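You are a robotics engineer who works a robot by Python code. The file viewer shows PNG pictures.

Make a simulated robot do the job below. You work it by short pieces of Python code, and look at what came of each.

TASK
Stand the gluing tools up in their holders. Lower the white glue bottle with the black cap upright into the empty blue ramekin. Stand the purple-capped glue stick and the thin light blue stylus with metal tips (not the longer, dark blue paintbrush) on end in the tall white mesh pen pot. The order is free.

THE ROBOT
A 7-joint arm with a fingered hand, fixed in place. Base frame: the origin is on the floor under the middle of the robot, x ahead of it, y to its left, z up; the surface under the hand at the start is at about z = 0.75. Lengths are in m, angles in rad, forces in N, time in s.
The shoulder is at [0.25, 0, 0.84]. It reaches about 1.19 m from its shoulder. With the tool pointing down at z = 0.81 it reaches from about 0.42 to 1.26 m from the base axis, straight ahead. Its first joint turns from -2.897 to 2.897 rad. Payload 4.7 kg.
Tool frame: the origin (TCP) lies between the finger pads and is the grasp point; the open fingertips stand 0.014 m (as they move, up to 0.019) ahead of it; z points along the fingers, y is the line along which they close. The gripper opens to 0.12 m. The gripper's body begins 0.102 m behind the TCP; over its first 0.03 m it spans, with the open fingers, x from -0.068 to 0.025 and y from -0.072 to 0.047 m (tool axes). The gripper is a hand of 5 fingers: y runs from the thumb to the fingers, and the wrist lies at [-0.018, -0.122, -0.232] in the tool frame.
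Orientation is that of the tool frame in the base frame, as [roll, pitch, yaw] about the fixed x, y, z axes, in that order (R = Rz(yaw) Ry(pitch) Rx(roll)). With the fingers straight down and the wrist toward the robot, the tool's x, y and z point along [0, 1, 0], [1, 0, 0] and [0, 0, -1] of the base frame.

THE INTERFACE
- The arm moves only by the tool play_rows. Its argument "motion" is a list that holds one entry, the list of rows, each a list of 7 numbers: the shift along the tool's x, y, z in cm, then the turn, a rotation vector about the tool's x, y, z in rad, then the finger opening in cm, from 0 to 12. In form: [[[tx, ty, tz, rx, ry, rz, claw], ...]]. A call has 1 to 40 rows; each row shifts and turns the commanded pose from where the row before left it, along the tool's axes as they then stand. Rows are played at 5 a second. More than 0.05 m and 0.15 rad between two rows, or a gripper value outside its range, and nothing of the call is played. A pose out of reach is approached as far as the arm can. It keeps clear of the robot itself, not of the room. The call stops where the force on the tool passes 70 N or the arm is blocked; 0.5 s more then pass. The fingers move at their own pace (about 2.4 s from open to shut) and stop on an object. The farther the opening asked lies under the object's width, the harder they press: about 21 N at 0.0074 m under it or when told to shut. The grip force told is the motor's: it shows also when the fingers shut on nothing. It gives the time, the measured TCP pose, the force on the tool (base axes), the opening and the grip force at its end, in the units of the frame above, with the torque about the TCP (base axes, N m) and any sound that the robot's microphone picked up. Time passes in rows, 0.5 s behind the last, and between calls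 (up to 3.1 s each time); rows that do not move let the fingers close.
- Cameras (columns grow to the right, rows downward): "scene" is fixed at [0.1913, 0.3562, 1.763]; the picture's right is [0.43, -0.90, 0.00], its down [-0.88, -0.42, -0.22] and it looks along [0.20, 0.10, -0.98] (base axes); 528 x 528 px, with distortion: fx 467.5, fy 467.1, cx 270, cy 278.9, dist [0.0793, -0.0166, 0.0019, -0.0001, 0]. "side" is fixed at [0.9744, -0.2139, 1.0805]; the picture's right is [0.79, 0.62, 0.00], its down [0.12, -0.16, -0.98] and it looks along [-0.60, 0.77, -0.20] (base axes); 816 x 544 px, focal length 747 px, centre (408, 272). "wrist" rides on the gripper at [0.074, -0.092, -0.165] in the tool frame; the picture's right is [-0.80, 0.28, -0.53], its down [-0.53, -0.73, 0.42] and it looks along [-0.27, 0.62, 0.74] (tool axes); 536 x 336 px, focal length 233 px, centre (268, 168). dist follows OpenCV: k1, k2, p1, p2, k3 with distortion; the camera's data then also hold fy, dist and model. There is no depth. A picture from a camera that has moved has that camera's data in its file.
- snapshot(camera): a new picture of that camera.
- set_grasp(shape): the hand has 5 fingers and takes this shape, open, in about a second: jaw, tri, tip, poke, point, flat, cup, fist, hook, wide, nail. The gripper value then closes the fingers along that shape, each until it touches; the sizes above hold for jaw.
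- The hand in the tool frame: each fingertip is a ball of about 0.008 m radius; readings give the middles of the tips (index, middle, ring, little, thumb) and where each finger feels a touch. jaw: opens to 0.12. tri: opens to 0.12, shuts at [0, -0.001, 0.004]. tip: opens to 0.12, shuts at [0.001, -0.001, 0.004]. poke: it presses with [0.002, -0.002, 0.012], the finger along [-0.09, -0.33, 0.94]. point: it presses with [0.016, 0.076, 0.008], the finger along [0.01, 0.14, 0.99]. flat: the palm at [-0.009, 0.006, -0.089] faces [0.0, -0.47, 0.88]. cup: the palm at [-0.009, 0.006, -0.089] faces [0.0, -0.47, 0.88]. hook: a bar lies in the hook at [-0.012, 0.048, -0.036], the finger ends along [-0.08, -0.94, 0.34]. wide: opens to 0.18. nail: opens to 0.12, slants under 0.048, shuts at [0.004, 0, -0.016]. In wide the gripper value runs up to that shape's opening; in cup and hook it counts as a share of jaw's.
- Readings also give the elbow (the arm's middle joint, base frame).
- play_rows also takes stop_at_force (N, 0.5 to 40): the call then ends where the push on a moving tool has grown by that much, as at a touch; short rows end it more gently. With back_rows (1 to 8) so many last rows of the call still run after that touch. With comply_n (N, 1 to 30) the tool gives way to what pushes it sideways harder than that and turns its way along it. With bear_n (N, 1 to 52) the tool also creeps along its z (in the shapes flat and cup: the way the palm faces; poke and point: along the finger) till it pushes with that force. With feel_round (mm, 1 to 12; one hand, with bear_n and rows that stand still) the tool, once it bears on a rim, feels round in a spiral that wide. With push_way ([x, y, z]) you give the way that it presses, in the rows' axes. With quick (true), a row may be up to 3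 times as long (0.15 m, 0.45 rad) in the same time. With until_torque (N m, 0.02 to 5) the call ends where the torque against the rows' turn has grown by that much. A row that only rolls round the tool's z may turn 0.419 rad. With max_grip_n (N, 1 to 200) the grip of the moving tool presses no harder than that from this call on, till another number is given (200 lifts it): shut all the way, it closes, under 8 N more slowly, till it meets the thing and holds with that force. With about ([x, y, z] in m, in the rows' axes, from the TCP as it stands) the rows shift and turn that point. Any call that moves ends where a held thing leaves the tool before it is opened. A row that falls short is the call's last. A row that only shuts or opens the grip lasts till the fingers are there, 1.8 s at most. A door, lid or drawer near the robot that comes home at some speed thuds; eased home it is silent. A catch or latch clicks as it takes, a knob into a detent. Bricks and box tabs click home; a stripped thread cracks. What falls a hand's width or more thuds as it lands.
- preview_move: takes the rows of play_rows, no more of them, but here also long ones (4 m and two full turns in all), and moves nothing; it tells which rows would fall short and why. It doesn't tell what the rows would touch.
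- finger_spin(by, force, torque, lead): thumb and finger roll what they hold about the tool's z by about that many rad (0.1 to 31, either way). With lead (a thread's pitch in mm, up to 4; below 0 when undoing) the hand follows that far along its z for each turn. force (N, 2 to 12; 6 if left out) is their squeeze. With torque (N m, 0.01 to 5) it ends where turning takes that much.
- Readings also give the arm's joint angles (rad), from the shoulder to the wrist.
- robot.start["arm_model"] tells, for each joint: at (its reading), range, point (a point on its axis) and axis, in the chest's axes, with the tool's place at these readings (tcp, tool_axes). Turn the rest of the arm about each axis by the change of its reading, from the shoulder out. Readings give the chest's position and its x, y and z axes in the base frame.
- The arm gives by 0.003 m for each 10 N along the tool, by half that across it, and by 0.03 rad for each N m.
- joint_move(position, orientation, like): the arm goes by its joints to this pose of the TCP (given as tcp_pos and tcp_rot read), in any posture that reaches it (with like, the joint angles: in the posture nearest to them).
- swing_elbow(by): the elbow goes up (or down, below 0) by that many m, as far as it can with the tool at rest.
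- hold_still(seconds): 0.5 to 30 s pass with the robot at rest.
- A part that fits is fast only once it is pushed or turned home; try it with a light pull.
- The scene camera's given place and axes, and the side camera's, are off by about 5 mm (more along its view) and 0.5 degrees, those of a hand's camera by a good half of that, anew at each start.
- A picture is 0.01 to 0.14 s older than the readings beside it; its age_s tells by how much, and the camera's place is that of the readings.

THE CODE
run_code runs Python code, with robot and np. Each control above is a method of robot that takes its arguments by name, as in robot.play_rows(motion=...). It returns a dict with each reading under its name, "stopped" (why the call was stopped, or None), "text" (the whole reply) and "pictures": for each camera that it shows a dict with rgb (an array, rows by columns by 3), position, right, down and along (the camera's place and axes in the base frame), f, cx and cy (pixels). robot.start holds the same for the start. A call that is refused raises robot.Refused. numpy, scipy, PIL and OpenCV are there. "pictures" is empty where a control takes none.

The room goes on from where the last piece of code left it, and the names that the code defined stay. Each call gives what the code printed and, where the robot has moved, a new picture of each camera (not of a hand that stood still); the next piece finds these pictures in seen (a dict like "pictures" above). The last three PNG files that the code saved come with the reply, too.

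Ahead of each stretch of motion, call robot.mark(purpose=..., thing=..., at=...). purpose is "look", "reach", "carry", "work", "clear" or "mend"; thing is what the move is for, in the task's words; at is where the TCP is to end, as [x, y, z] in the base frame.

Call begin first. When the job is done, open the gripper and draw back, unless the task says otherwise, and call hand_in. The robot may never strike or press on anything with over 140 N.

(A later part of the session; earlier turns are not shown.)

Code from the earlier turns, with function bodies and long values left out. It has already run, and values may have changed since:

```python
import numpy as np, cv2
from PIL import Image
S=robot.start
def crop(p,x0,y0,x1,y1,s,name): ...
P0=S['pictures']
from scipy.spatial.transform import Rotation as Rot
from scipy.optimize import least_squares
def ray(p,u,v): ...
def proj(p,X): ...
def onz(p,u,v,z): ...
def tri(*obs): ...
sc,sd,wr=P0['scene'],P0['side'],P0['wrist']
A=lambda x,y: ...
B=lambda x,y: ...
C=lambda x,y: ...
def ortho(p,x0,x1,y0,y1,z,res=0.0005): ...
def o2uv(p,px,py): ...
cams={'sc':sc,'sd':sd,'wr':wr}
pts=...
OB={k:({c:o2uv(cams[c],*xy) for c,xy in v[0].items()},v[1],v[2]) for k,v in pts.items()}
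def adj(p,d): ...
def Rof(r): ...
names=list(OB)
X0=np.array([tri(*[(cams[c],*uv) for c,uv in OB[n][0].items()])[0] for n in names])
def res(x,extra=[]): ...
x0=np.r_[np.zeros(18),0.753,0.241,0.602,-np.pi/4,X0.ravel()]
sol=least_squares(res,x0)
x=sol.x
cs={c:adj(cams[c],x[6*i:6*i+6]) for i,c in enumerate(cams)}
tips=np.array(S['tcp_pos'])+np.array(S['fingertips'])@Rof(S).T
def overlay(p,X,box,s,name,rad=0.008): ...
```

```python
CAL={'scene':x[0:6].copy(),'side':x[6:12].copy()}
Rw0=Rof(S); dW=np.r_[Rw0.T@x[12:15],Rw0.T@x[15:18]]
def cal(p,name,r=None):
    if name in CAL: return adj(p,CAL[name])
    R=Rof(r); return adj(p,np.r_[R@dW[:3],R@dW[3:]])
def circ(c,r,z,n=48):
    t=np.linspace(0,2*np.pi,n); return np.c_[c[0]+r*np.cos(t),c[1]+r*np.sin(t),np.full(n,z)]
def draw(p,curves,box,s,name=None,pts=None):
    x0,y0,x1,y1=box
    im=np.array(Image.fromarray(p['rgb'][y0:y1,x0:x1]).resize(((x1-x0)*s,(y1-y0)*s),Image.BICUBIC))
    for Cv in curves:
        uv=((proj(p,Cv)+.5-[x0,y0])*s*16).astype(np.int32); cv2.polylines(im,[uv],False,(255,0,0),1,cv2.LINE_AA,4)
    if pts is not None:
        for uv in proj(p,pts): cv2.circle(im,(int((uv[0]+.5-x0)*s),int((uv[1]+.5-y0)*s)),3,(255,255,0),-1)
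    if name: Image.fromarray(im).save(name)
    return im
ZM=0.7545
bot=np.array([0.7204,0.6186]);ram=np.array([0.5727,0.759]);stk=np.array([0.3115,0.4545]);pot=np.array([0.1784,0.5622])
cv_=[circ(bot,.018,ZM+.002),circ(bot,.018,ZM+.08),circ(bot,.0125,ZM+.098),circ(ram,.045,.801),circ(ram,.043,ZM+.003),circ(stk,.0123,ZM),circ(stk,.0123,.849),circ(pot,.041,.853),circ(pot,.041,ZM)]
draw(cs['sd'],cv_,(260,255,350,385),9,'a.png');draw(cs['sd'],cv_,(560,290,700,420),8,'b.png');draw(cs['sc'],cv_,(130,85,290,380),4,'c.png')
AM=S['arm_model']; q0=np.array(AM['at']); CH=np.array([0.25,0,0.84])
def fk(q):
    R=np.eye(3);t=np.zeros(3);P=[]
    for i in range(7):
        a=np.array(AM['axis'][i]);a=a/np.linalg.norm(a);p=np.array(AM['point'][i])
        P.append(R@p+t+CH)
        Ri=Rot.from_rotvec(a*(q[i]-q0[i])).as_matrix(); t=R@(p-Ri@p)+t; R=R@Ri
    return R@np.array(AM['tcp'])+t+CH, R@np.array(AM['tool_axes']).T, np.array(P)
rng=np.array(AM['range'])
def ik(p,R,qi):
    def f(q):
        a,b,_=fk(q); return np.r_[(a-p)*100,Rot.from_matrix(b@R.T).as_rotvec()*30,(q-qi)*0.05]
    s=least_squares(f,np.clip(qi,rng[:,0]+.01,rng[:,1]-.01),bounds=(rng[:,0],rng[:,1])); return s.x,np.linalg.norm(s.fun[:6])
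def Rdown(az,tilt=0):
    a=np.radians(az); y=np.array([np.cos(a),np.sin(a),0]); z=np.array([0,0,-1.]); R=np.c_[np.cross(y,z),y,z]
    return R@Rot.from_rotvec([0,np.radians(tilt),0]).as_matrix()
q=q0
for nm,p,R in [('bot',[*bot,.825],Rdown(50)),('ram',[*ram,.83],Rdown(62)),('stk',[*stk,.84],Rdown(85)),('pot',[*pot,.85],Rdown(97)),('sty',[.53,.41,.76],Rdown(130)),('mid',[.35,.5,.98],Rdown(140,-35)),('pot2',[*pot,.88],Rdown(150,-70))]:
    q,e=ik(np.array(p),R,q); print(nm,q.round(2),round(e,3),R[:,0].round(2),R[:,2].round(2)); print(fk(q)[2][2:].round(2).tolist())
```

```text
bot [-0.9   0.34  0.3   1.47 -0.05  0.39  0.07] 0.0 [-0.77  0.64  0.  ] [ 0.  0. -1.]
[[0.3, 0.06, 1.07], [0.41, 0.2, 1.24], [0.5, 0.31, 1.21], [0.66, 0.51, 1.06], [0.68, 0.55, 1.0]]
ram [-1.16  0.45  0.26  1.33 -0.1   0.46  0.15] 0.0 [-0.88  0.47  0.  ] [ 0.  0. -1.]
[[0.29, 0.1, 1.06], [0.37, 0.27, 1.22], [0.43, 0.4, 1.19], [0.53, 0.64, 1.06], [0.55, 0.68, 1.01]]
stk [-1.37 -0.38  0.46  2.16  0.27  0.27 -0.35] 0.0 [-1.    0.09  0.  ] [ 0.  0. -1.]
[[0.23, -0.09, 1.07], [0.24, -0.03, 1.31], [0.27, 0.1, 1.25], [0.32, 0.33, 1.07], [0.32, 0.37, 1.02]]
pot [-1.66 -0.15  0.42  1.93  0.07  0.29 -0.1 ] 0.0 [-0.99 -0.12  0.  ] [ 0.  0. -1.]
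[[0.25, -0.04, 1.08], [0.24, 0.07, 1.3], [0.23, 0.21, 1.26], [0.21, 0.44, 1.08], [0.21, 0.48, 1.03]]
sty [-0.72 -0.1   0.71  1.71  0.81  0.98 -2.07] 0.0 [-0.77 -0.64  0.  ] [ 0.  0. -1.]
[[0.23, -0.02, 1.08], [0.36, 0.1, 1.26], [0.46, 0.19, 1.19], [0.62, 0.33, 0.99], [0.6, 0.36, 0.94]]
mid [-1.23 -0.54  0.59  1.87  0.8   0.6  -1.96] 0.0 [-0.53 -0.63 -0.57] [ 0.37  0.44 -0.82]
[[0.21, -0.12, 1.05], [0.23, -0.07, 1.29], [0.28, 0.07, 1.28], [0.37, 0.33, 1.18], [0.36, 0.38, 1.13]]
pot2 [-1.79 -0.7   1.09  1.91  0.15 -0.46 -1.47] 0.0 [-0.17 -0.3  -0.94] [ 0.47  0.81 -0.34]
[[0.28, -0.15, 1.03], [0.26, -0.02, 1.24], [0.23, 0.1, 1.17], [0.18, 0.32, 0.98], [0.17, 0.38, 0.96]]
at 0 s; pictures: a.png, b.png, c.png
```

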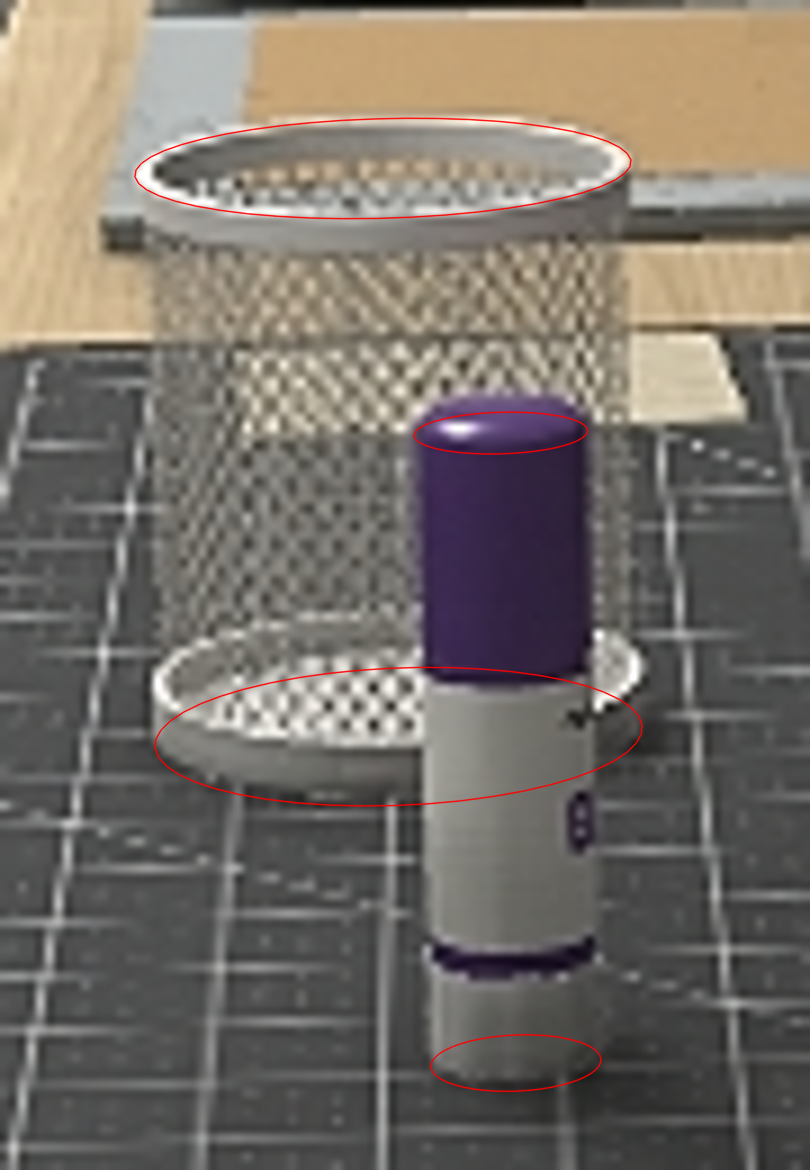

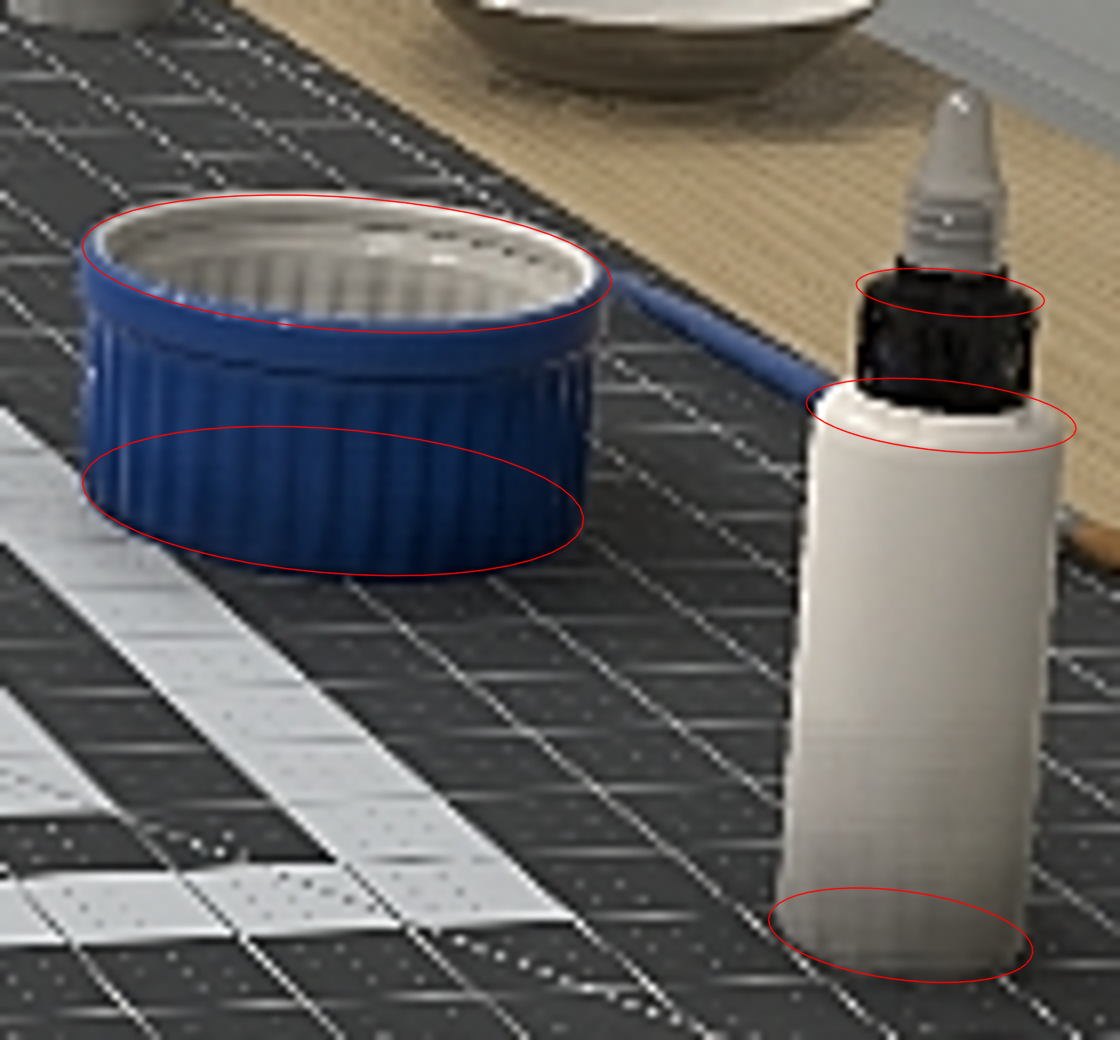

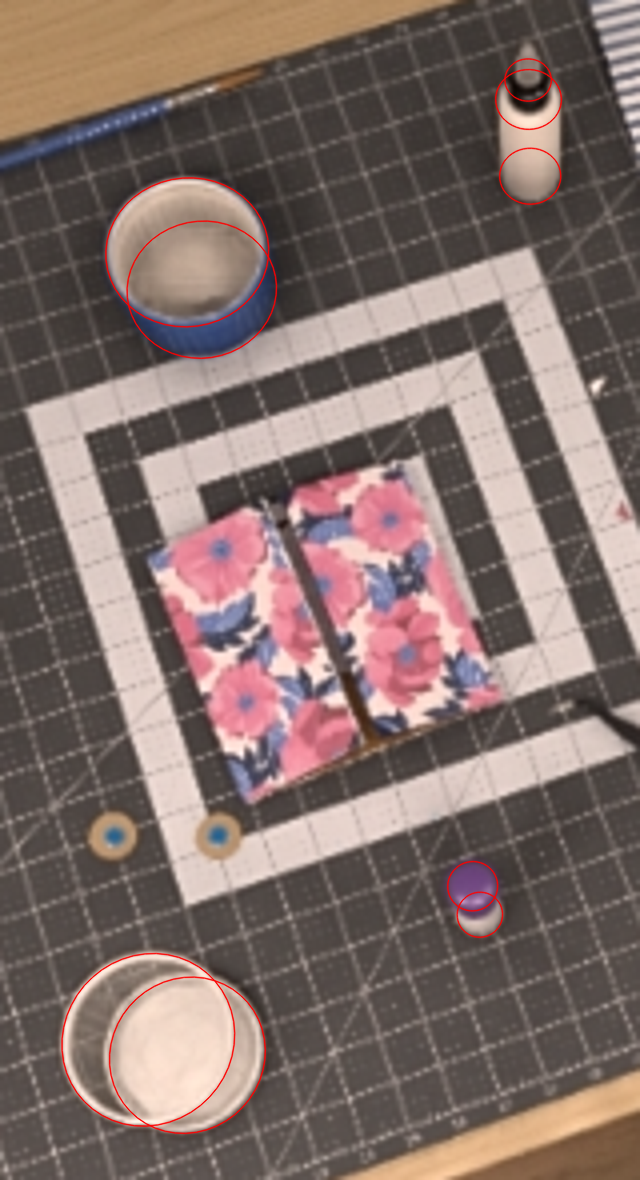

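```python
from scipy.interpolate import CubicSpline, PchipInterpolator
from scipy.spatial.transform import Slerp
cur={'p':np.array(S['tcp_pos']),'R':Rof(S),'w':12.0}
LOG=[]
def sync(r): cur['p']=np.array(r['tcp_pos']);cur['R']=Rof(r)
def ease(t): return t*t*(3-2*t)
def plan(wps,R1=None,w1=None,n=None,vmax=0.04,rspan=(0,1),wspan=(0,1),wmax=0.12):
    P=np.array([cur['p']]+[np.array(w,float) for w in wps]); R0=cur['R']; R1=R0 if R1 is None else R1; w0=cur['w']; w1=w0 if w1 is None else w1
    d=np.r_[0,np.cumsum(np.maximum(np.linalg.norm(np.diff(P,axis=0),axis=1),1e-6))]
    f=PchipInterpolator(d/d[-1],P) 
    uu=np.linspace(0,1,400); L=np.r_[0,np.cumsum(np.linalg.norm(np.diff(f(uu),axis=0),axis=1)+1e-9)]
    rv=Rot.from_matrix(R0.T@R1).as_rotvec()
    if n is None: n=int(max(3,np.ceil(1.5*L[-1]/vmax),np.ceil(1.5*np.linalg.norm(rv)/wmax/(rspan[1]-rspan[0]))))
    out=[]
    for i in range(1,n+1):
        t=i/n; u=np.interp(ease(t)*L[-1],L,uu)
        sr=ease(np.clip((t-rspan[0])/(rspan[1]-rspan[0]),0,1)); sw=np.clip((t-wspan[0])/(wspan[1]-wspan[0]),0,1)
        out.append((f(u),R0@Rot.from_rotvec(rv*sr).as_matrix(),w0+(w1-w0)*sw))
    return out
def torows(poses):
    p,R=cur['p'],cur['R'];rows=[]
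    for p1,R1,w in poses:
        rows.append([float(v) for v in np.r_[R.T@(p1-p)*100,Rot.from_matrix(R.T@R1).as_rotvec(),w]]);p,R=p1,R1
    return rows
def show(r):
    print(r['text'])
def play(poses,**kw):
    global last
    r=robot.play_rows(motion=[torows(poses)],**kw); last=r; LOG.append(r)
    cur['p'],cur['R'],cur['w']=poses[-1]
    if r['stopped'] or 'bear_n' in kw: sync(r)
    show(r); print('cmd',np.round(poses[-1][0],4),'err',np.round(np.array(r['tcp_pos'])-poses[-1][0],4)); return r
def pv(poses): print(robot.preview_move(motion=[torows(poses)])['text'])
bot=np.array([0.7200,0.6182])
robot.mark(purpose='reach',thing='white glue bottle',at=[*bot,0.822])
r=robot.set_grasp(shape='tri'); show(r)
ps=plan([[0.66,0.49,0.975],[*bot,0.915]],Rdown(52),7.0,vmax=0.045)
print(len(ps)); pv(ps)
r=play(ps)
```

```text
clock: 0.9
tcp_pos: [0.5094, 0.1272, 1.011]
tcp_rot: [3.141, 0.0, 1.571]
contact_force: [-0.4, -0.5, 0.8]
torque: [0.02, 0.0, 0.0]
width: 0.1185
grip_force: 0.1
shape: tri
fingertips: [[0.0095, 0.0676, 0.0039], [-0.0113, 0.0672, 0.0054], [-0.0306, -0.0081, -0.0641], [-0.0432, -0.012, -0.0661], [-0.0005, -0.0689, 0.0013]]
joint angles: [-0.672, -0.754, 0.201, 2.231, -0.466, 0.986, 0.838]
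elbow: [0.0466, -0.1593, 1.2453]
chest position: [0.2498, -0.0002, 0.84]
chest axes: [[1.0, 0.0, -0.0001], [0.0, 1.0, 0.0], [0.0001, 0.0, 1.0]]
19
every row is in reach
fingertips at the last pose, as now bent (base frame): [[0.755, 0.678, 0.912], [0.771, 0.665, 0.911], [0.739, 0.593, 0.979], [0.747, 0.582, 0.982], [0.678, 0.564, 0.914]]
clock: 5.3
tcp_pos: [0.7206, 0.6177, 0.9159]
tcp_rot: [-3.137, 0.0, 2.481]
contact_force: [0.0, -0.2, -0.4]
torque: [0.0, 0.01, 0.02]
width: 0.0694
grip_force: 0.2
shape: tri
fingertips: [[0.0101, 0.044, 0.0049], [-0.0097, 0.0431, 0.0043], [-0.03, -0.0085, -0.0667], [-0.0438, -0.0101, -0.0733], [0.0005, -0.0444, 0.0034]]
joint angles: [-0.894, 0.293, 0.258, 1.374, 0.017, 0.574, -0.026]
elbow: [0.3969, 0.1814, 1.2598]
joints allow a turn about the tool's z of: [2.094, -2.094]
chest position: [0.2498, -0.0001, 0.84]
chest axes: [[1.0, 0.0, -0.0001], [0.0, 1.0, -0.0002], [0.0001, 0.0002, 1.0]]
cmd [0.72   0.6182 0.915 ] err [ 0.0006 -0.0005  0.0009]
at 5 s; pictures: scene, wrist, side
```

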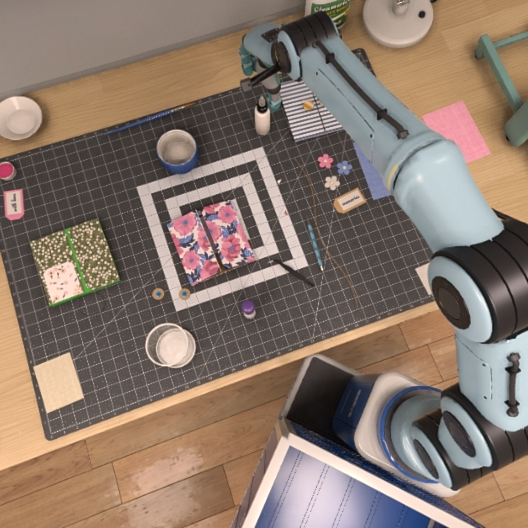

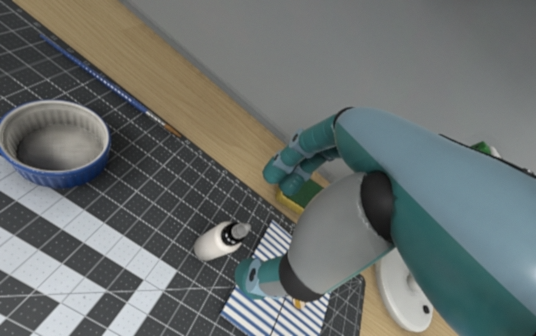

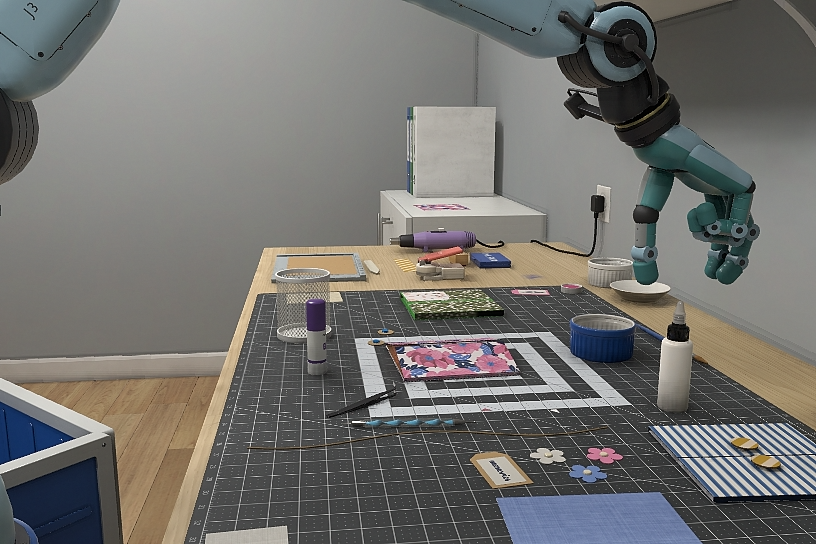

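```python
W1=seen['wrist']; r1=last; w1=cal(W1,'wrist',last)
cv_=[circ(bot,.017,ZM+.002),circ(bot,.017,ZM+.077),circ(bot,.012,ZM+.097),circ(ram,.045,.801),circ(ram,.043,ZM+.003)]
gr=lambda i,j:[*(np.array(x[19:21])+0.0254*(i*np.array([np.cos(x[21]),np.sin(x[21])])+j*np.array([-np.sin(x[21]),np.cos(x[21])]))),x[18]]
draw(w1,cv_,(0,80,300,336),4,'a.png',pts=np.array([[*bot,.8814],gr(12,12),gr(11,11),gr(10,10)]))
def tipsw(r): return np.array(r['tcp_pos'])+np.array(r['fingertips'])@Rof(r).T
overlay(cal(seen['side'],'side'),np.r_[tipsw(last),[last['tcp_pos']]],(610,140,790,340),6,'b.png')
```

```text
at 5 s; pictures: a.png, b.png
```

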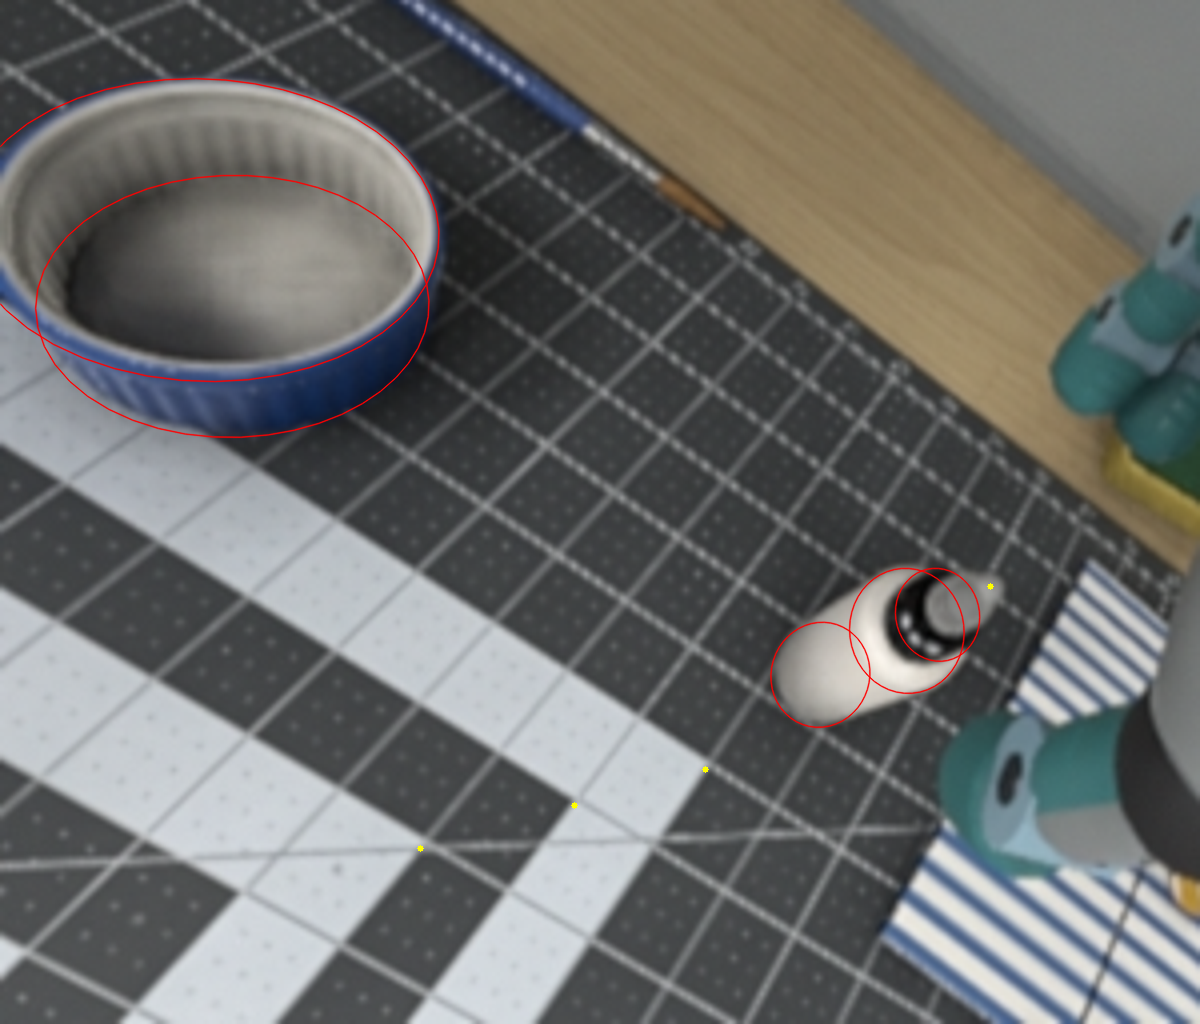

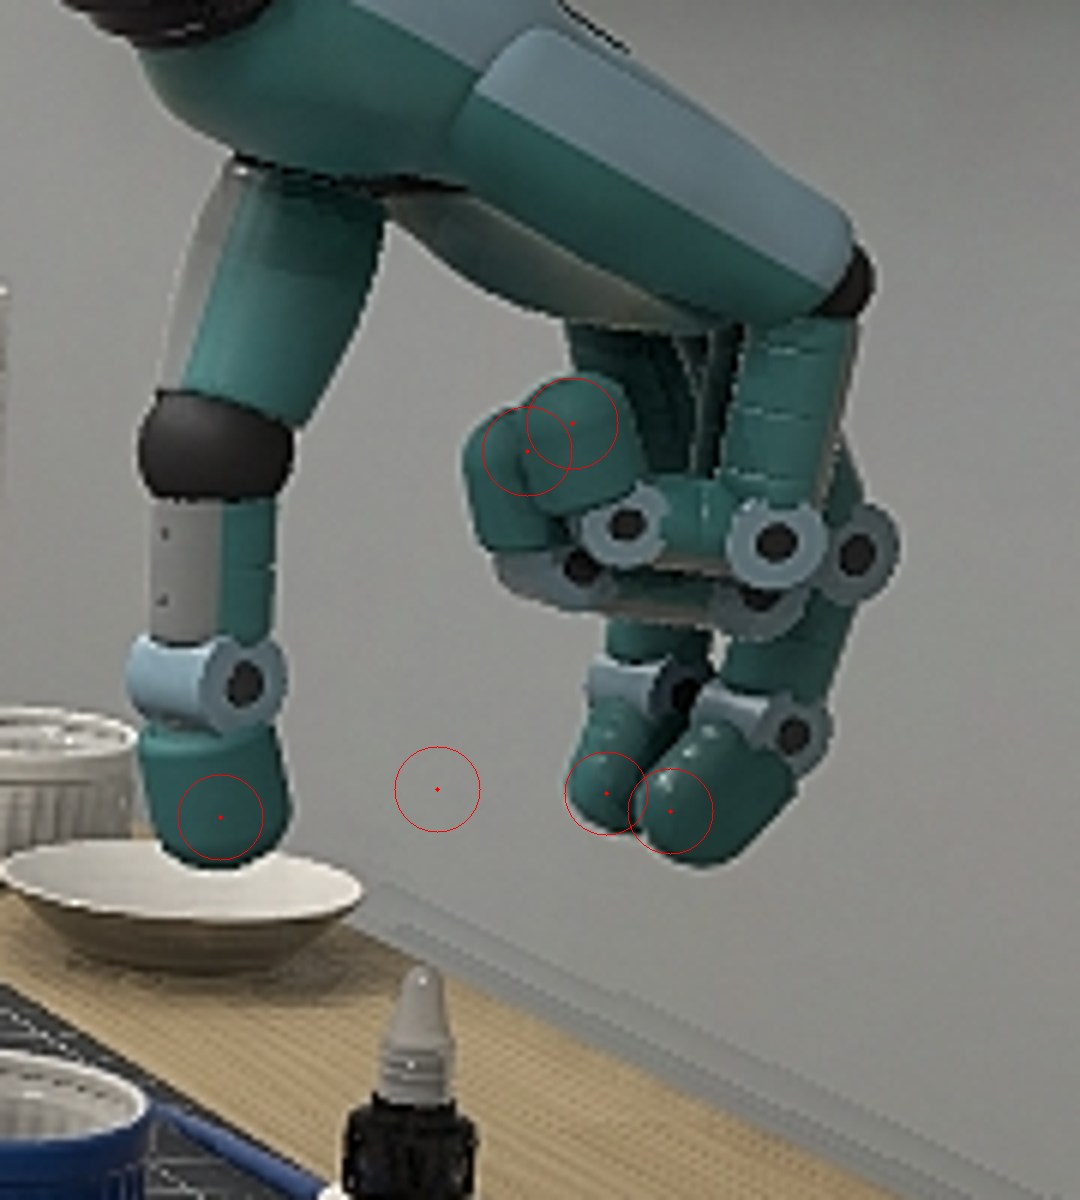

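```python
robot.mark(purpose='reach',thing='white glue bottle',at=[*bot,0.821])
ps=plan([[*bot,0.8205]],None,5.2,n=7,wspan=(0.3,1))
p,R,_=ps[-1]
ps+=[(p,R,4.2),(p,R,3.4),(p,R,2.4),(p,R,2.4)]
r=play(ps,max_grip_n=9)
overlay(cal(seen['side'],'side') if False else cal(robot.snapshot(camera='side')['pictures']['side'],'side'),tipsw(last),(610,230,770,420),6,'b.png')
```

```text
clock: 9.9
tcp_pos: [0.7199, 0.6184, 0.8203]
tcp_rot: [-3.137, 0.0, 2.481]
contact_force: [-0.6, -0.3, -0.1]
mean force: [-0.03, -0.11, -0.1]
torque: [-0.03, -0.03, 0.0]
width: 0.0268
grip_force: 6.4
shape: tri
fingertips: [[0.01, 0.0212, 0.0045], [-0.0102, 0.0204, 0.0041], [-0.029, -0.0077, -0.0742], [-0.0433, -0.0085, -0.081], [0.0004, -0.0215, 0.0026]]
touch: [[0.0083, 0.0152, 0.0044], [-0.0069, 0.0139, 0.0038], -, -, [0.0009, -0.0142, 0.004]]
joint angles: [-0.895, 0.319, 0.344, 1.438, 0.021, 0.396, -0.031]
elbow: [0.4142, 0.2008, 1.2388]
joints allow a turn about the tool's z of: [0.0, 0.0]
chest position: [0.2498, -0.0001, 0.84]
chest axes: [[1.0, 0.0, -0.0001], [0.0, 1.0, -0.0002], [0.0001, 0.0002, 1.0]]
cmd [0.72   0.6182 0.8205] err [-0.0001  0.0002 -0.0002]
at 10 s; pictures: scene, wrist, side, b.png
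```

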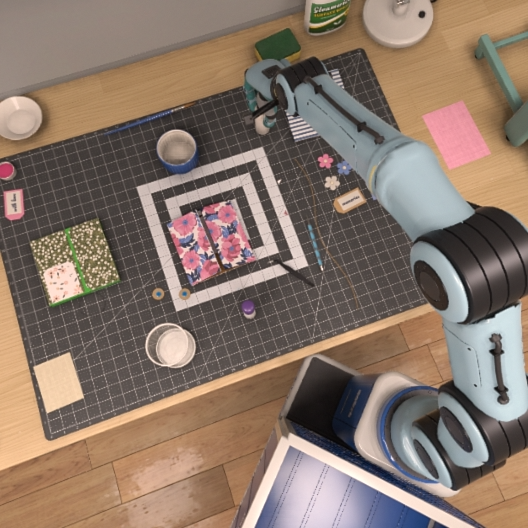

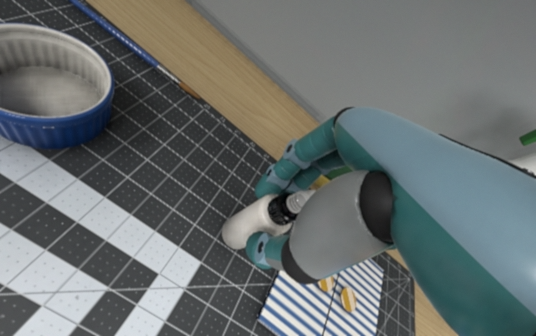

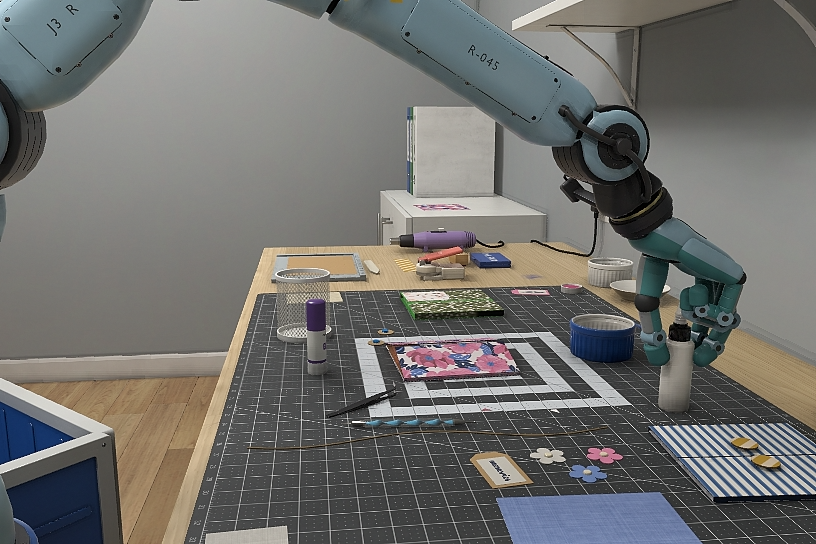

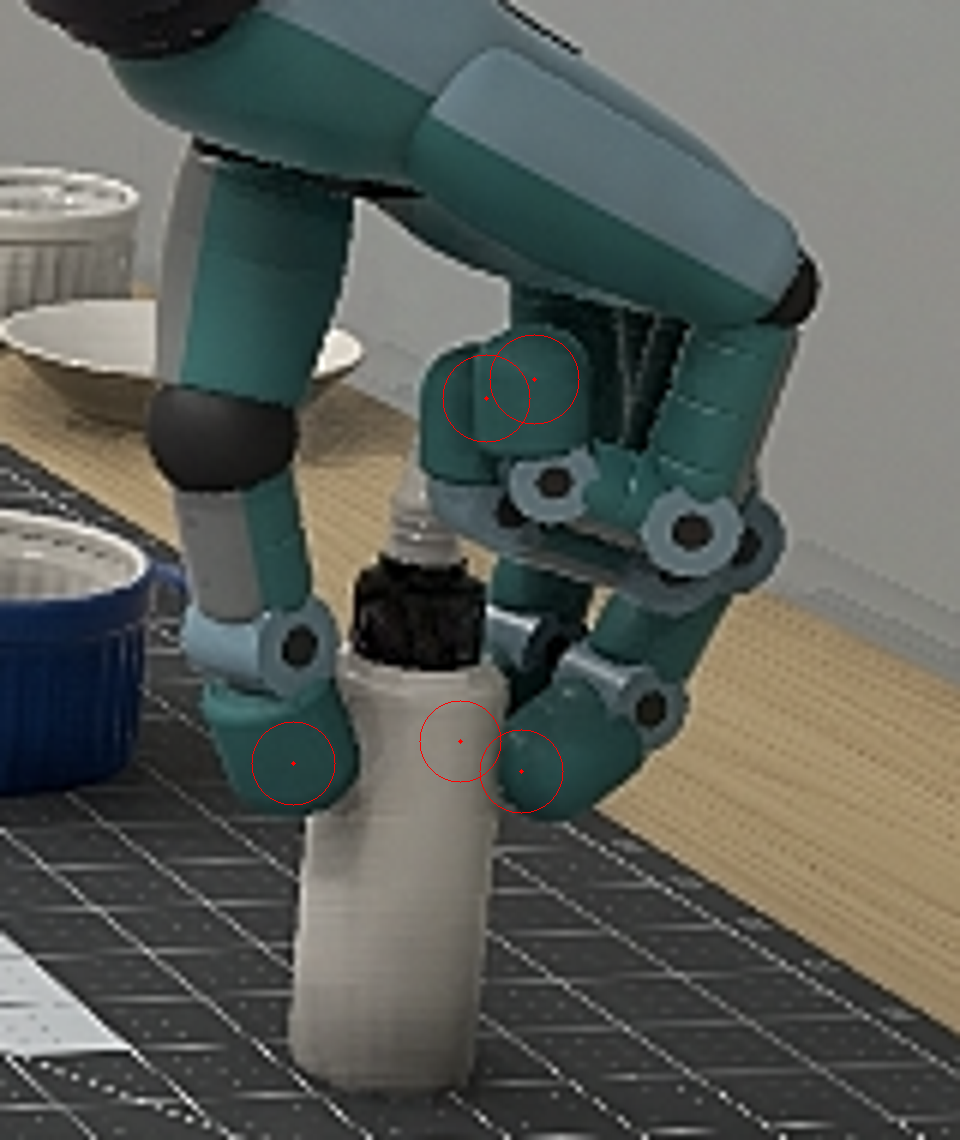

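```python
ram=np.array([0.5729,0.7592])
robot.mark(purpose='carry',thing='white glue bottle',at=[*ram,0.827])
cur['w']=2.0
d=ram-bot
ps=plan([[*(bot+0.02*d),0.86],[*(bot+0.25*d),0.897],[*(bot+0.8*d),0.899],[*ram,0.878]],Rdown(64),2.0,vmax=0.032,rspan=(0.2,1))
print(len(ps))
r=play(ps)
sn=lambda c:cal(robot.snapshot(camera=c)['pictures'][c],c,last)
b=np.array(last['tcp_pos']); zb=b[2]-(0.8203-ZM)
cv_=[circ(b,.017,zb+.002),circ(b,.017,zb+.077),circ(ram,.045,.801)]
draw(sn('side'),cv_,(540,190,700,380),6,'b.png')
```

```text
13
clock: 12.9
tcp_pos: [0.5731, 0.76, 0.8786]
tcp_rot: [3.14, 0.0, 2.682]
contact_force: [0.4, 0.1, -1.2]
torque: [0.02, 0.0, -0.01]
width: 0.0246
grip_force: 9.2
shape: tri
fingertips: [[0.0116, 0.0208, 0.0052], [-0.0097, 0.0193, 0.0043], [-0.0296, -0.0043, -0.078], [-0.0444, -0.0071, -0.0841], [0.0008, -0.0207, 0.0024]]
touch: [[0.0081, 0.015, 0.0052], [-0.0073, 0.0143, 0.0041], -, -, [0.0009, -0.013, 0.0029]]
joint angles: [-1.152, 0.412, 0.264, 1.264, -0.051, 0.557, 0.075]
elbow: [0.3644, 0.2571, 1.2265]
joints allow a turn about the tool's z of: [1.92, -1.92]
chest position: [0.2498, -0.0, 0.84]
chest axes: [[1.0, 0.0, -0.0001], [0.0, 1.0, -0.0002], [0.0001, 0.0002, 1.0]]
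cmd [0.5729 0.7592 0.878 ] err [0.0002 0.0008 0.0006]
at 13 s; pictures: scene, wrist, side, b.png
```

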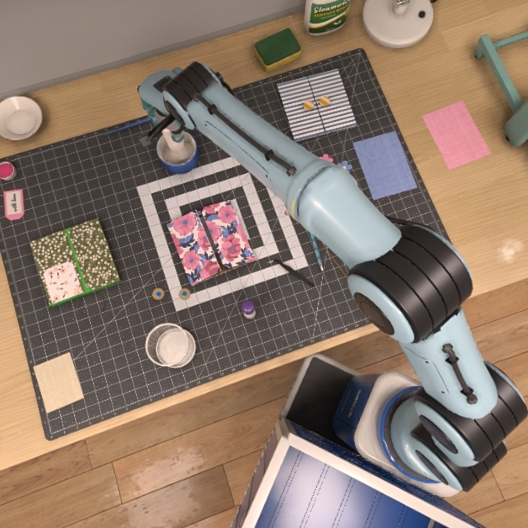

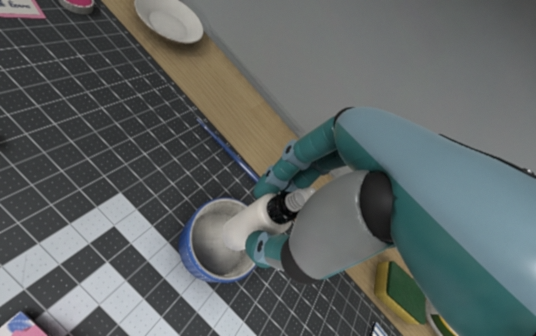

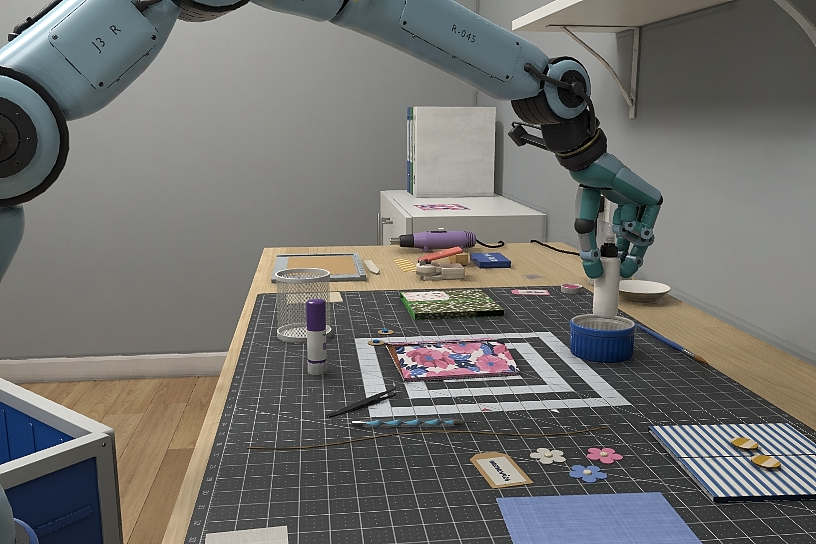

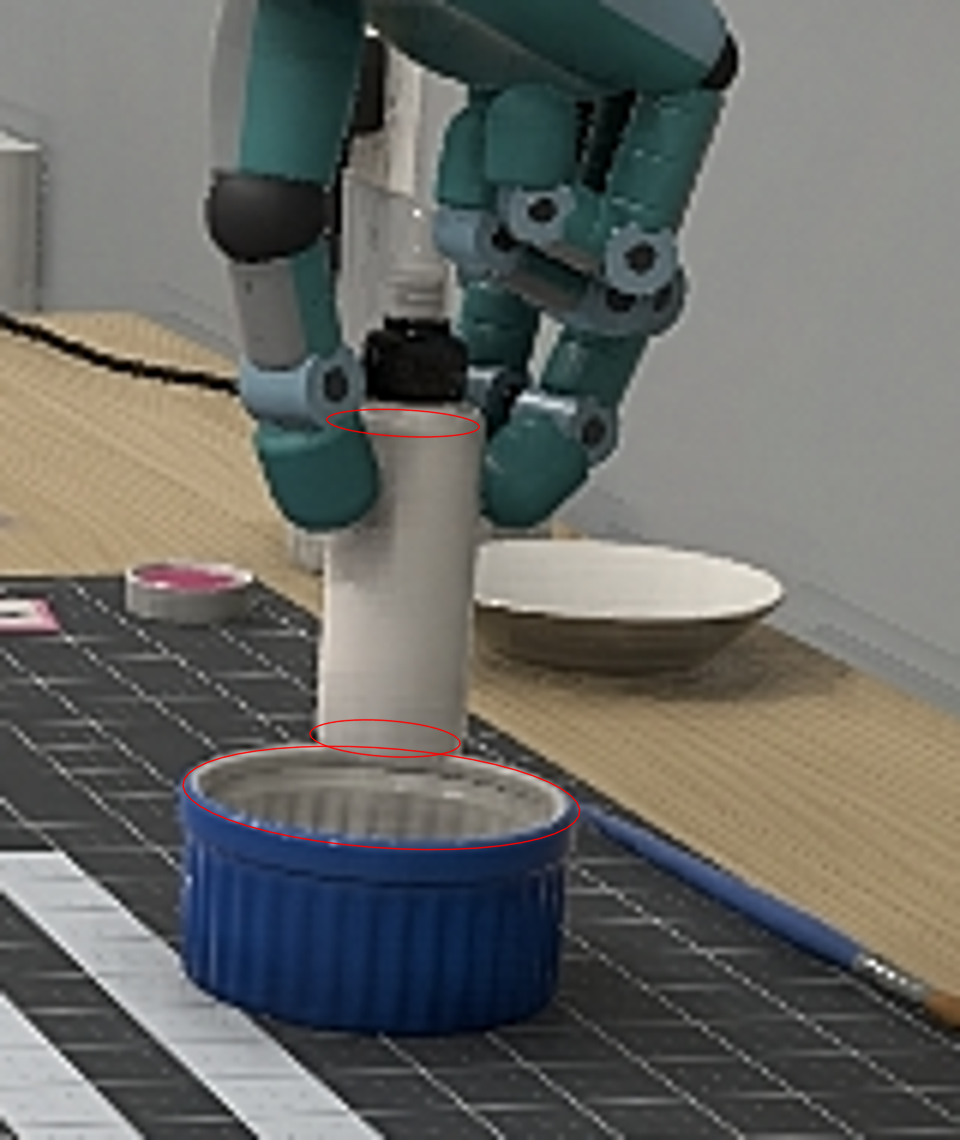

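```python
robot.mark(purpose='carry',thing='white glue bottle',at=[*ram,0.826])
r=play(plan([[*ram,0.834]],n=4))
ps=[(np.array([*ram,z]),cur['R'],2.0) for z in np.arange(0.832,0.8195,-0.002)]
r=play(ps,stop_at_force=2.0)
```

```text
clock: 14.1
tcp_pos: [0.5739, 0.7584, 0.8347]
tcp_rot: [3.14, 0.003, 2.692]
contact_force: [0.2, -0.4, -1.4]
torque: [-0.03, -0.01, 0.03]
width: 0.0246
grip_force: 8.6
shape: tri
fingertips: [[0.0116, 0.0208, 0.0052], [-0.0097, 0.0193, 0.0043], [-0.0296, -0.0043, -0.078], [-0.0444, -0.0071, -0.0841], [0.0008, -0.0207, 0.0024]]
touch: [[0.0077, 0.0152, 0.0053], [-0.0076, 0.0142, 0.0042], -, -, [0.0006, -0.0142, 0.0037]]
joint angles: [-1.152, 0.421, 0.304, 1.297, -0.044, 0.475, 0.063]
elbow: [0.3695, 0.2674, 1.2159]
joints allow a turn about the tool's z of: [2.094, -1.92]
chest position: [0.2498, -0.0, 0.84]
chest axes: [[1.0, 0.0, -0.0001], [0.0, 1.0, -0.0002], [0.0001, 0.0002, 1.0]]
cmd [0.5729 0.7592 0.834 ] err [ 0.001  -0.0008  0.0007]
clock: 15.7
tcp_pos: [0.574, 0.7596, 0.8311]
tcp_rot: [3.14, 0.003, 2.692]
contact_force: [0.4, -0.4, -1.4]
torque: [0.01, 0.01, -0.03]
width: 0.0246
grip_force: 8.6
shape: tri
fingertips: [[0.0116, 0.0208, 0.0052], [-0.0097, 0.0193, 0.0043], [-0.0296, -0.0043, -0.078], [-0.0444, -0.0071, -0.0841], [0.0008, -0.0207, 0.0024]]
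touch: [[0.0081, 0.0148, 0.0061], [-0.0066, 0.0133, 0.0044], -, -, [0.0013, -0.014, 0.0036]]
joint angles: [-1.152, 0.424, 0.307, 1.297, -0.045, 0.466, 0.065]
elbow: [0.3691, 0.2685, 1.2142]
joints allow a turn about the tool's z of: [2.094, -1.92]
chest position: [0.2498, -0.0, 0.84]
chest axes: [[1.0, 0.0, -0.0001], [0.0, 1.0, -0.0002], [0.0001, 0.0002, 1.0]]
stopped in row 5: the force on the tool changed by as much as was asked; the commanded pose now lies on the row's line, as far along as the tool got
cmd [0.5729 0.7592 0.82  ] err [0.0011 0.0004 0.0111]
at 16 s; pictures: scene, wrist, side
```

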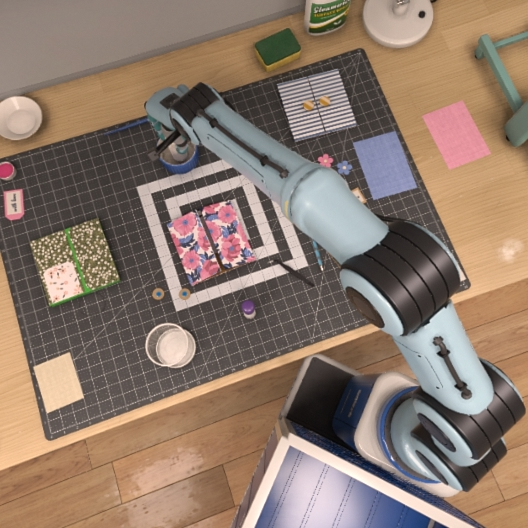

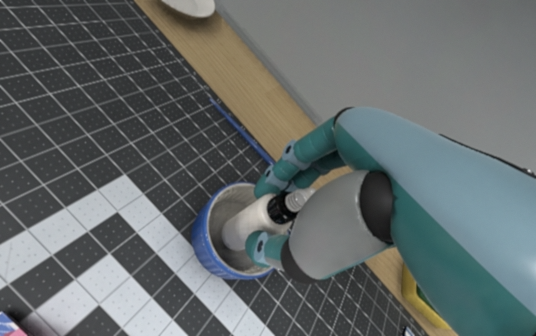

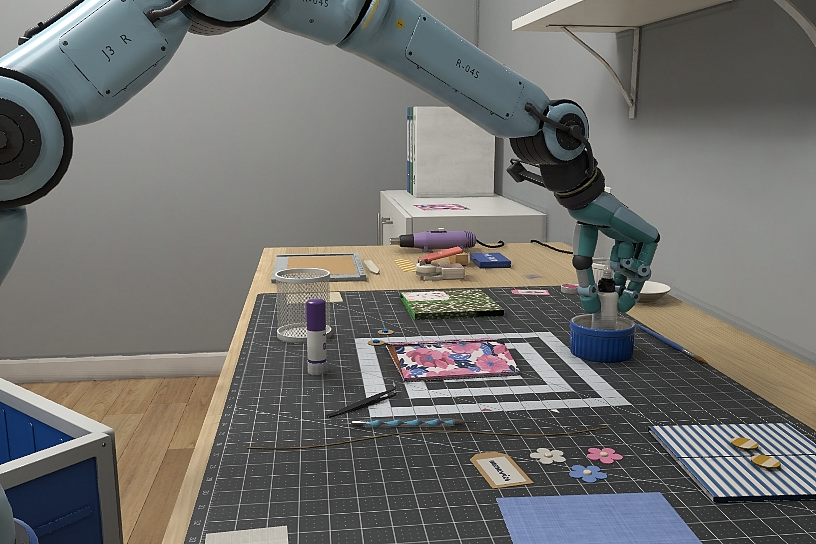

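```python
p=cur['p']+[0,0,-0.002]
r=play([(p,cur['R'],2.0)]*3)
```

```text
clock: 16.3
tcp_pos: [0.5741, 0.7598, 0.8308]
tcp_rot: [3.14, 0.003, 2.692]
contact_force: [0.6, -0.4, 1.2]
mean force: [-0.09, -0.06, 1.38]
torque: [-0.02, 0.02, 0.02]
width: 0.0246
grip_force: 9.2
shape: tri
fingertips: [[0.0116, 0.0208, 0.0052], [-0.0097, 0.0193, 0.0043], [-0.0296, -0.0043, -0.078], [-0.0444, -0.0071, -0.0841], [0.0008, -0.0207, 0.0024]]
touch: [[0.008, 0.0143, 0.0047], [-0.0069, 0.0133, 0.0039], -, -, [0.0007, -0.0144, 0.0032]]
joint angles: [-1.152, 0.424, 0.307, 1.297, -0.045, 0.464, 0.065]
elbow: [0.3705, 0.2698, 1.2144]
joints allow a turn about the tool's z of: [2.094, -1.92]
chest position: [0.2498, -0.0001, 0.84]
chest axes: [[1.0, 0.0, -0.0001], [0.0, 1.0, -0.0001], [0.0001, 0.0001, 1.0]]
cmd [0.574  0.7596 0.8291] err [0.0001 0.0002 0.0017]
at 16 s; pictures: scene, wrist, side
```

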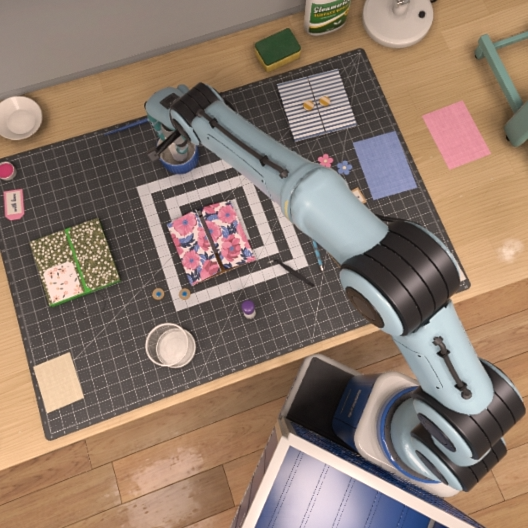

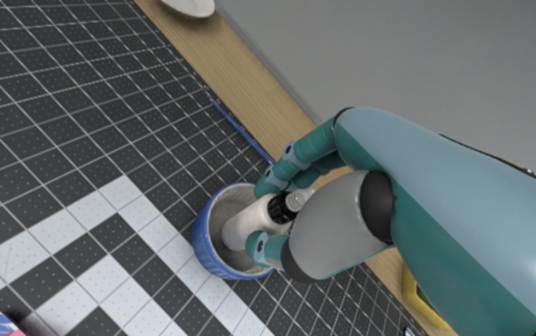

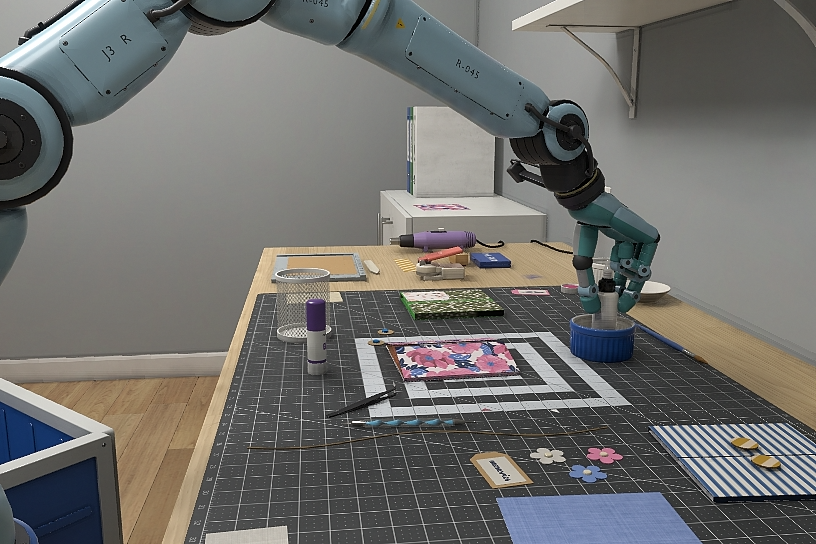

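```python
p=cur['p'].copy();R=cur['R']
robot.mark(purpose='clear',thing='white glue bottle',at=[p[0],p[1],0.92])
ps=[(p,R,3.6),(p,R,5.0)]
ps+=[(p+[0,0,dz],R,5.4) for dz in (0.004,0.018,0.043,0.072,0.094)]
r=play(ps)
robot.mark(purpose='reach',thing='purple-capped glue stick',at=[*stk,0.848])
d=stk-p[:2]
ps=plan([[*(p[:2]+0.12*d),0.938],[*(p[:2]+0.7*d),0.93],[*stk,0.882]],Rdown(47),4.6,vmax=0.042)
r=play(ps)
overlay(sn('side'),tipsw(last),(260,190,380,330),9,'b.png')
cv_=[circ(stk,.012,ZM),circ(stk,.012,.849),circ(pot,.041,.853),circ(pot,.041,ZM)]
W2=sn('wrist');r2=last
draw(W2,cv_,(0,60,330,336),4,'a.png')
```

```text
clock: 19.7
tcp_pos: [0.5733, 0.7593, 0.9221]
tcp_rot: [3.14, 0.003, 2.692]
contact_force: [0.3, -0.6, -0.4]
torque: [0.01, -0.01, -0.04]
width: 0.0533
grip_force: 0.0
shape: tri
fingertips: [[0.0106, 0.0354, 0.0055], [-0.0101, 0.0358, 0.0044], [-0.0303, -0.008, -0.0659], [-0.0428, -0.0099, -0.0748], [0.0012, -0.036, 0.0028]]
joint angles: [-1.152, 0.403, 0.23, 1.222, -0.035, 0.639, 0.051]
elbow: [0.3629, 0.252, 1.2375]
joints allow a turn about the tool's z of: [1.92, -1.745]
chest position: [0.2498, -0.0, 0.84]
chest axes: [[1.0, 0.0, -0.0001], [0.0, 1.0, -0.0002], [0.0001, 0.0002, 1.0]]
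cmd [0.574  0.7596 0.9231] err [-0.0007 -0.0003 -0.001 ]
clock: 23.0
tcp_pos: [0.3115, 0.4543, 0.8822]
tcp_rot: [-3.137, -0.002, 2.39]
contact_force: [0.8, 0.4, -0.2]
torque: [0.05, -0.01, -0.01]
width: 0.0464
grip_force: 0.0
shape: tri
fingertips: [[0.0099, 0.0303, 0.0056], [-0.0104, 0.0306, 0.0041], [-0.0303, -0.008, -0.0659], [-0.0428, -0.0099, -0.0748], [0.0002, -0.0318, 0.0032]]
joint angles: [-1.595, -0.438, 0.522, 2.026, -0.731, 0.677, 1.278]
elbow: [0.2517, -0.0404, 1.3035]
joints allow a turn about the tool's z of: [2.269, -0.349]
chest position: [0.2498, -0.0001, 0.84]
chest axes: [[1.0, 0.0, -0.0001], [0.0, 1.0, -0.0001], [0.0001, 0.0001, 1.0]]
cmd [0.3115 0.4545 0.882 ] err [ 0.     -0.0002  0.0002]
at 23 s; pictures: scene, wrist, side, b.png, a.png
```

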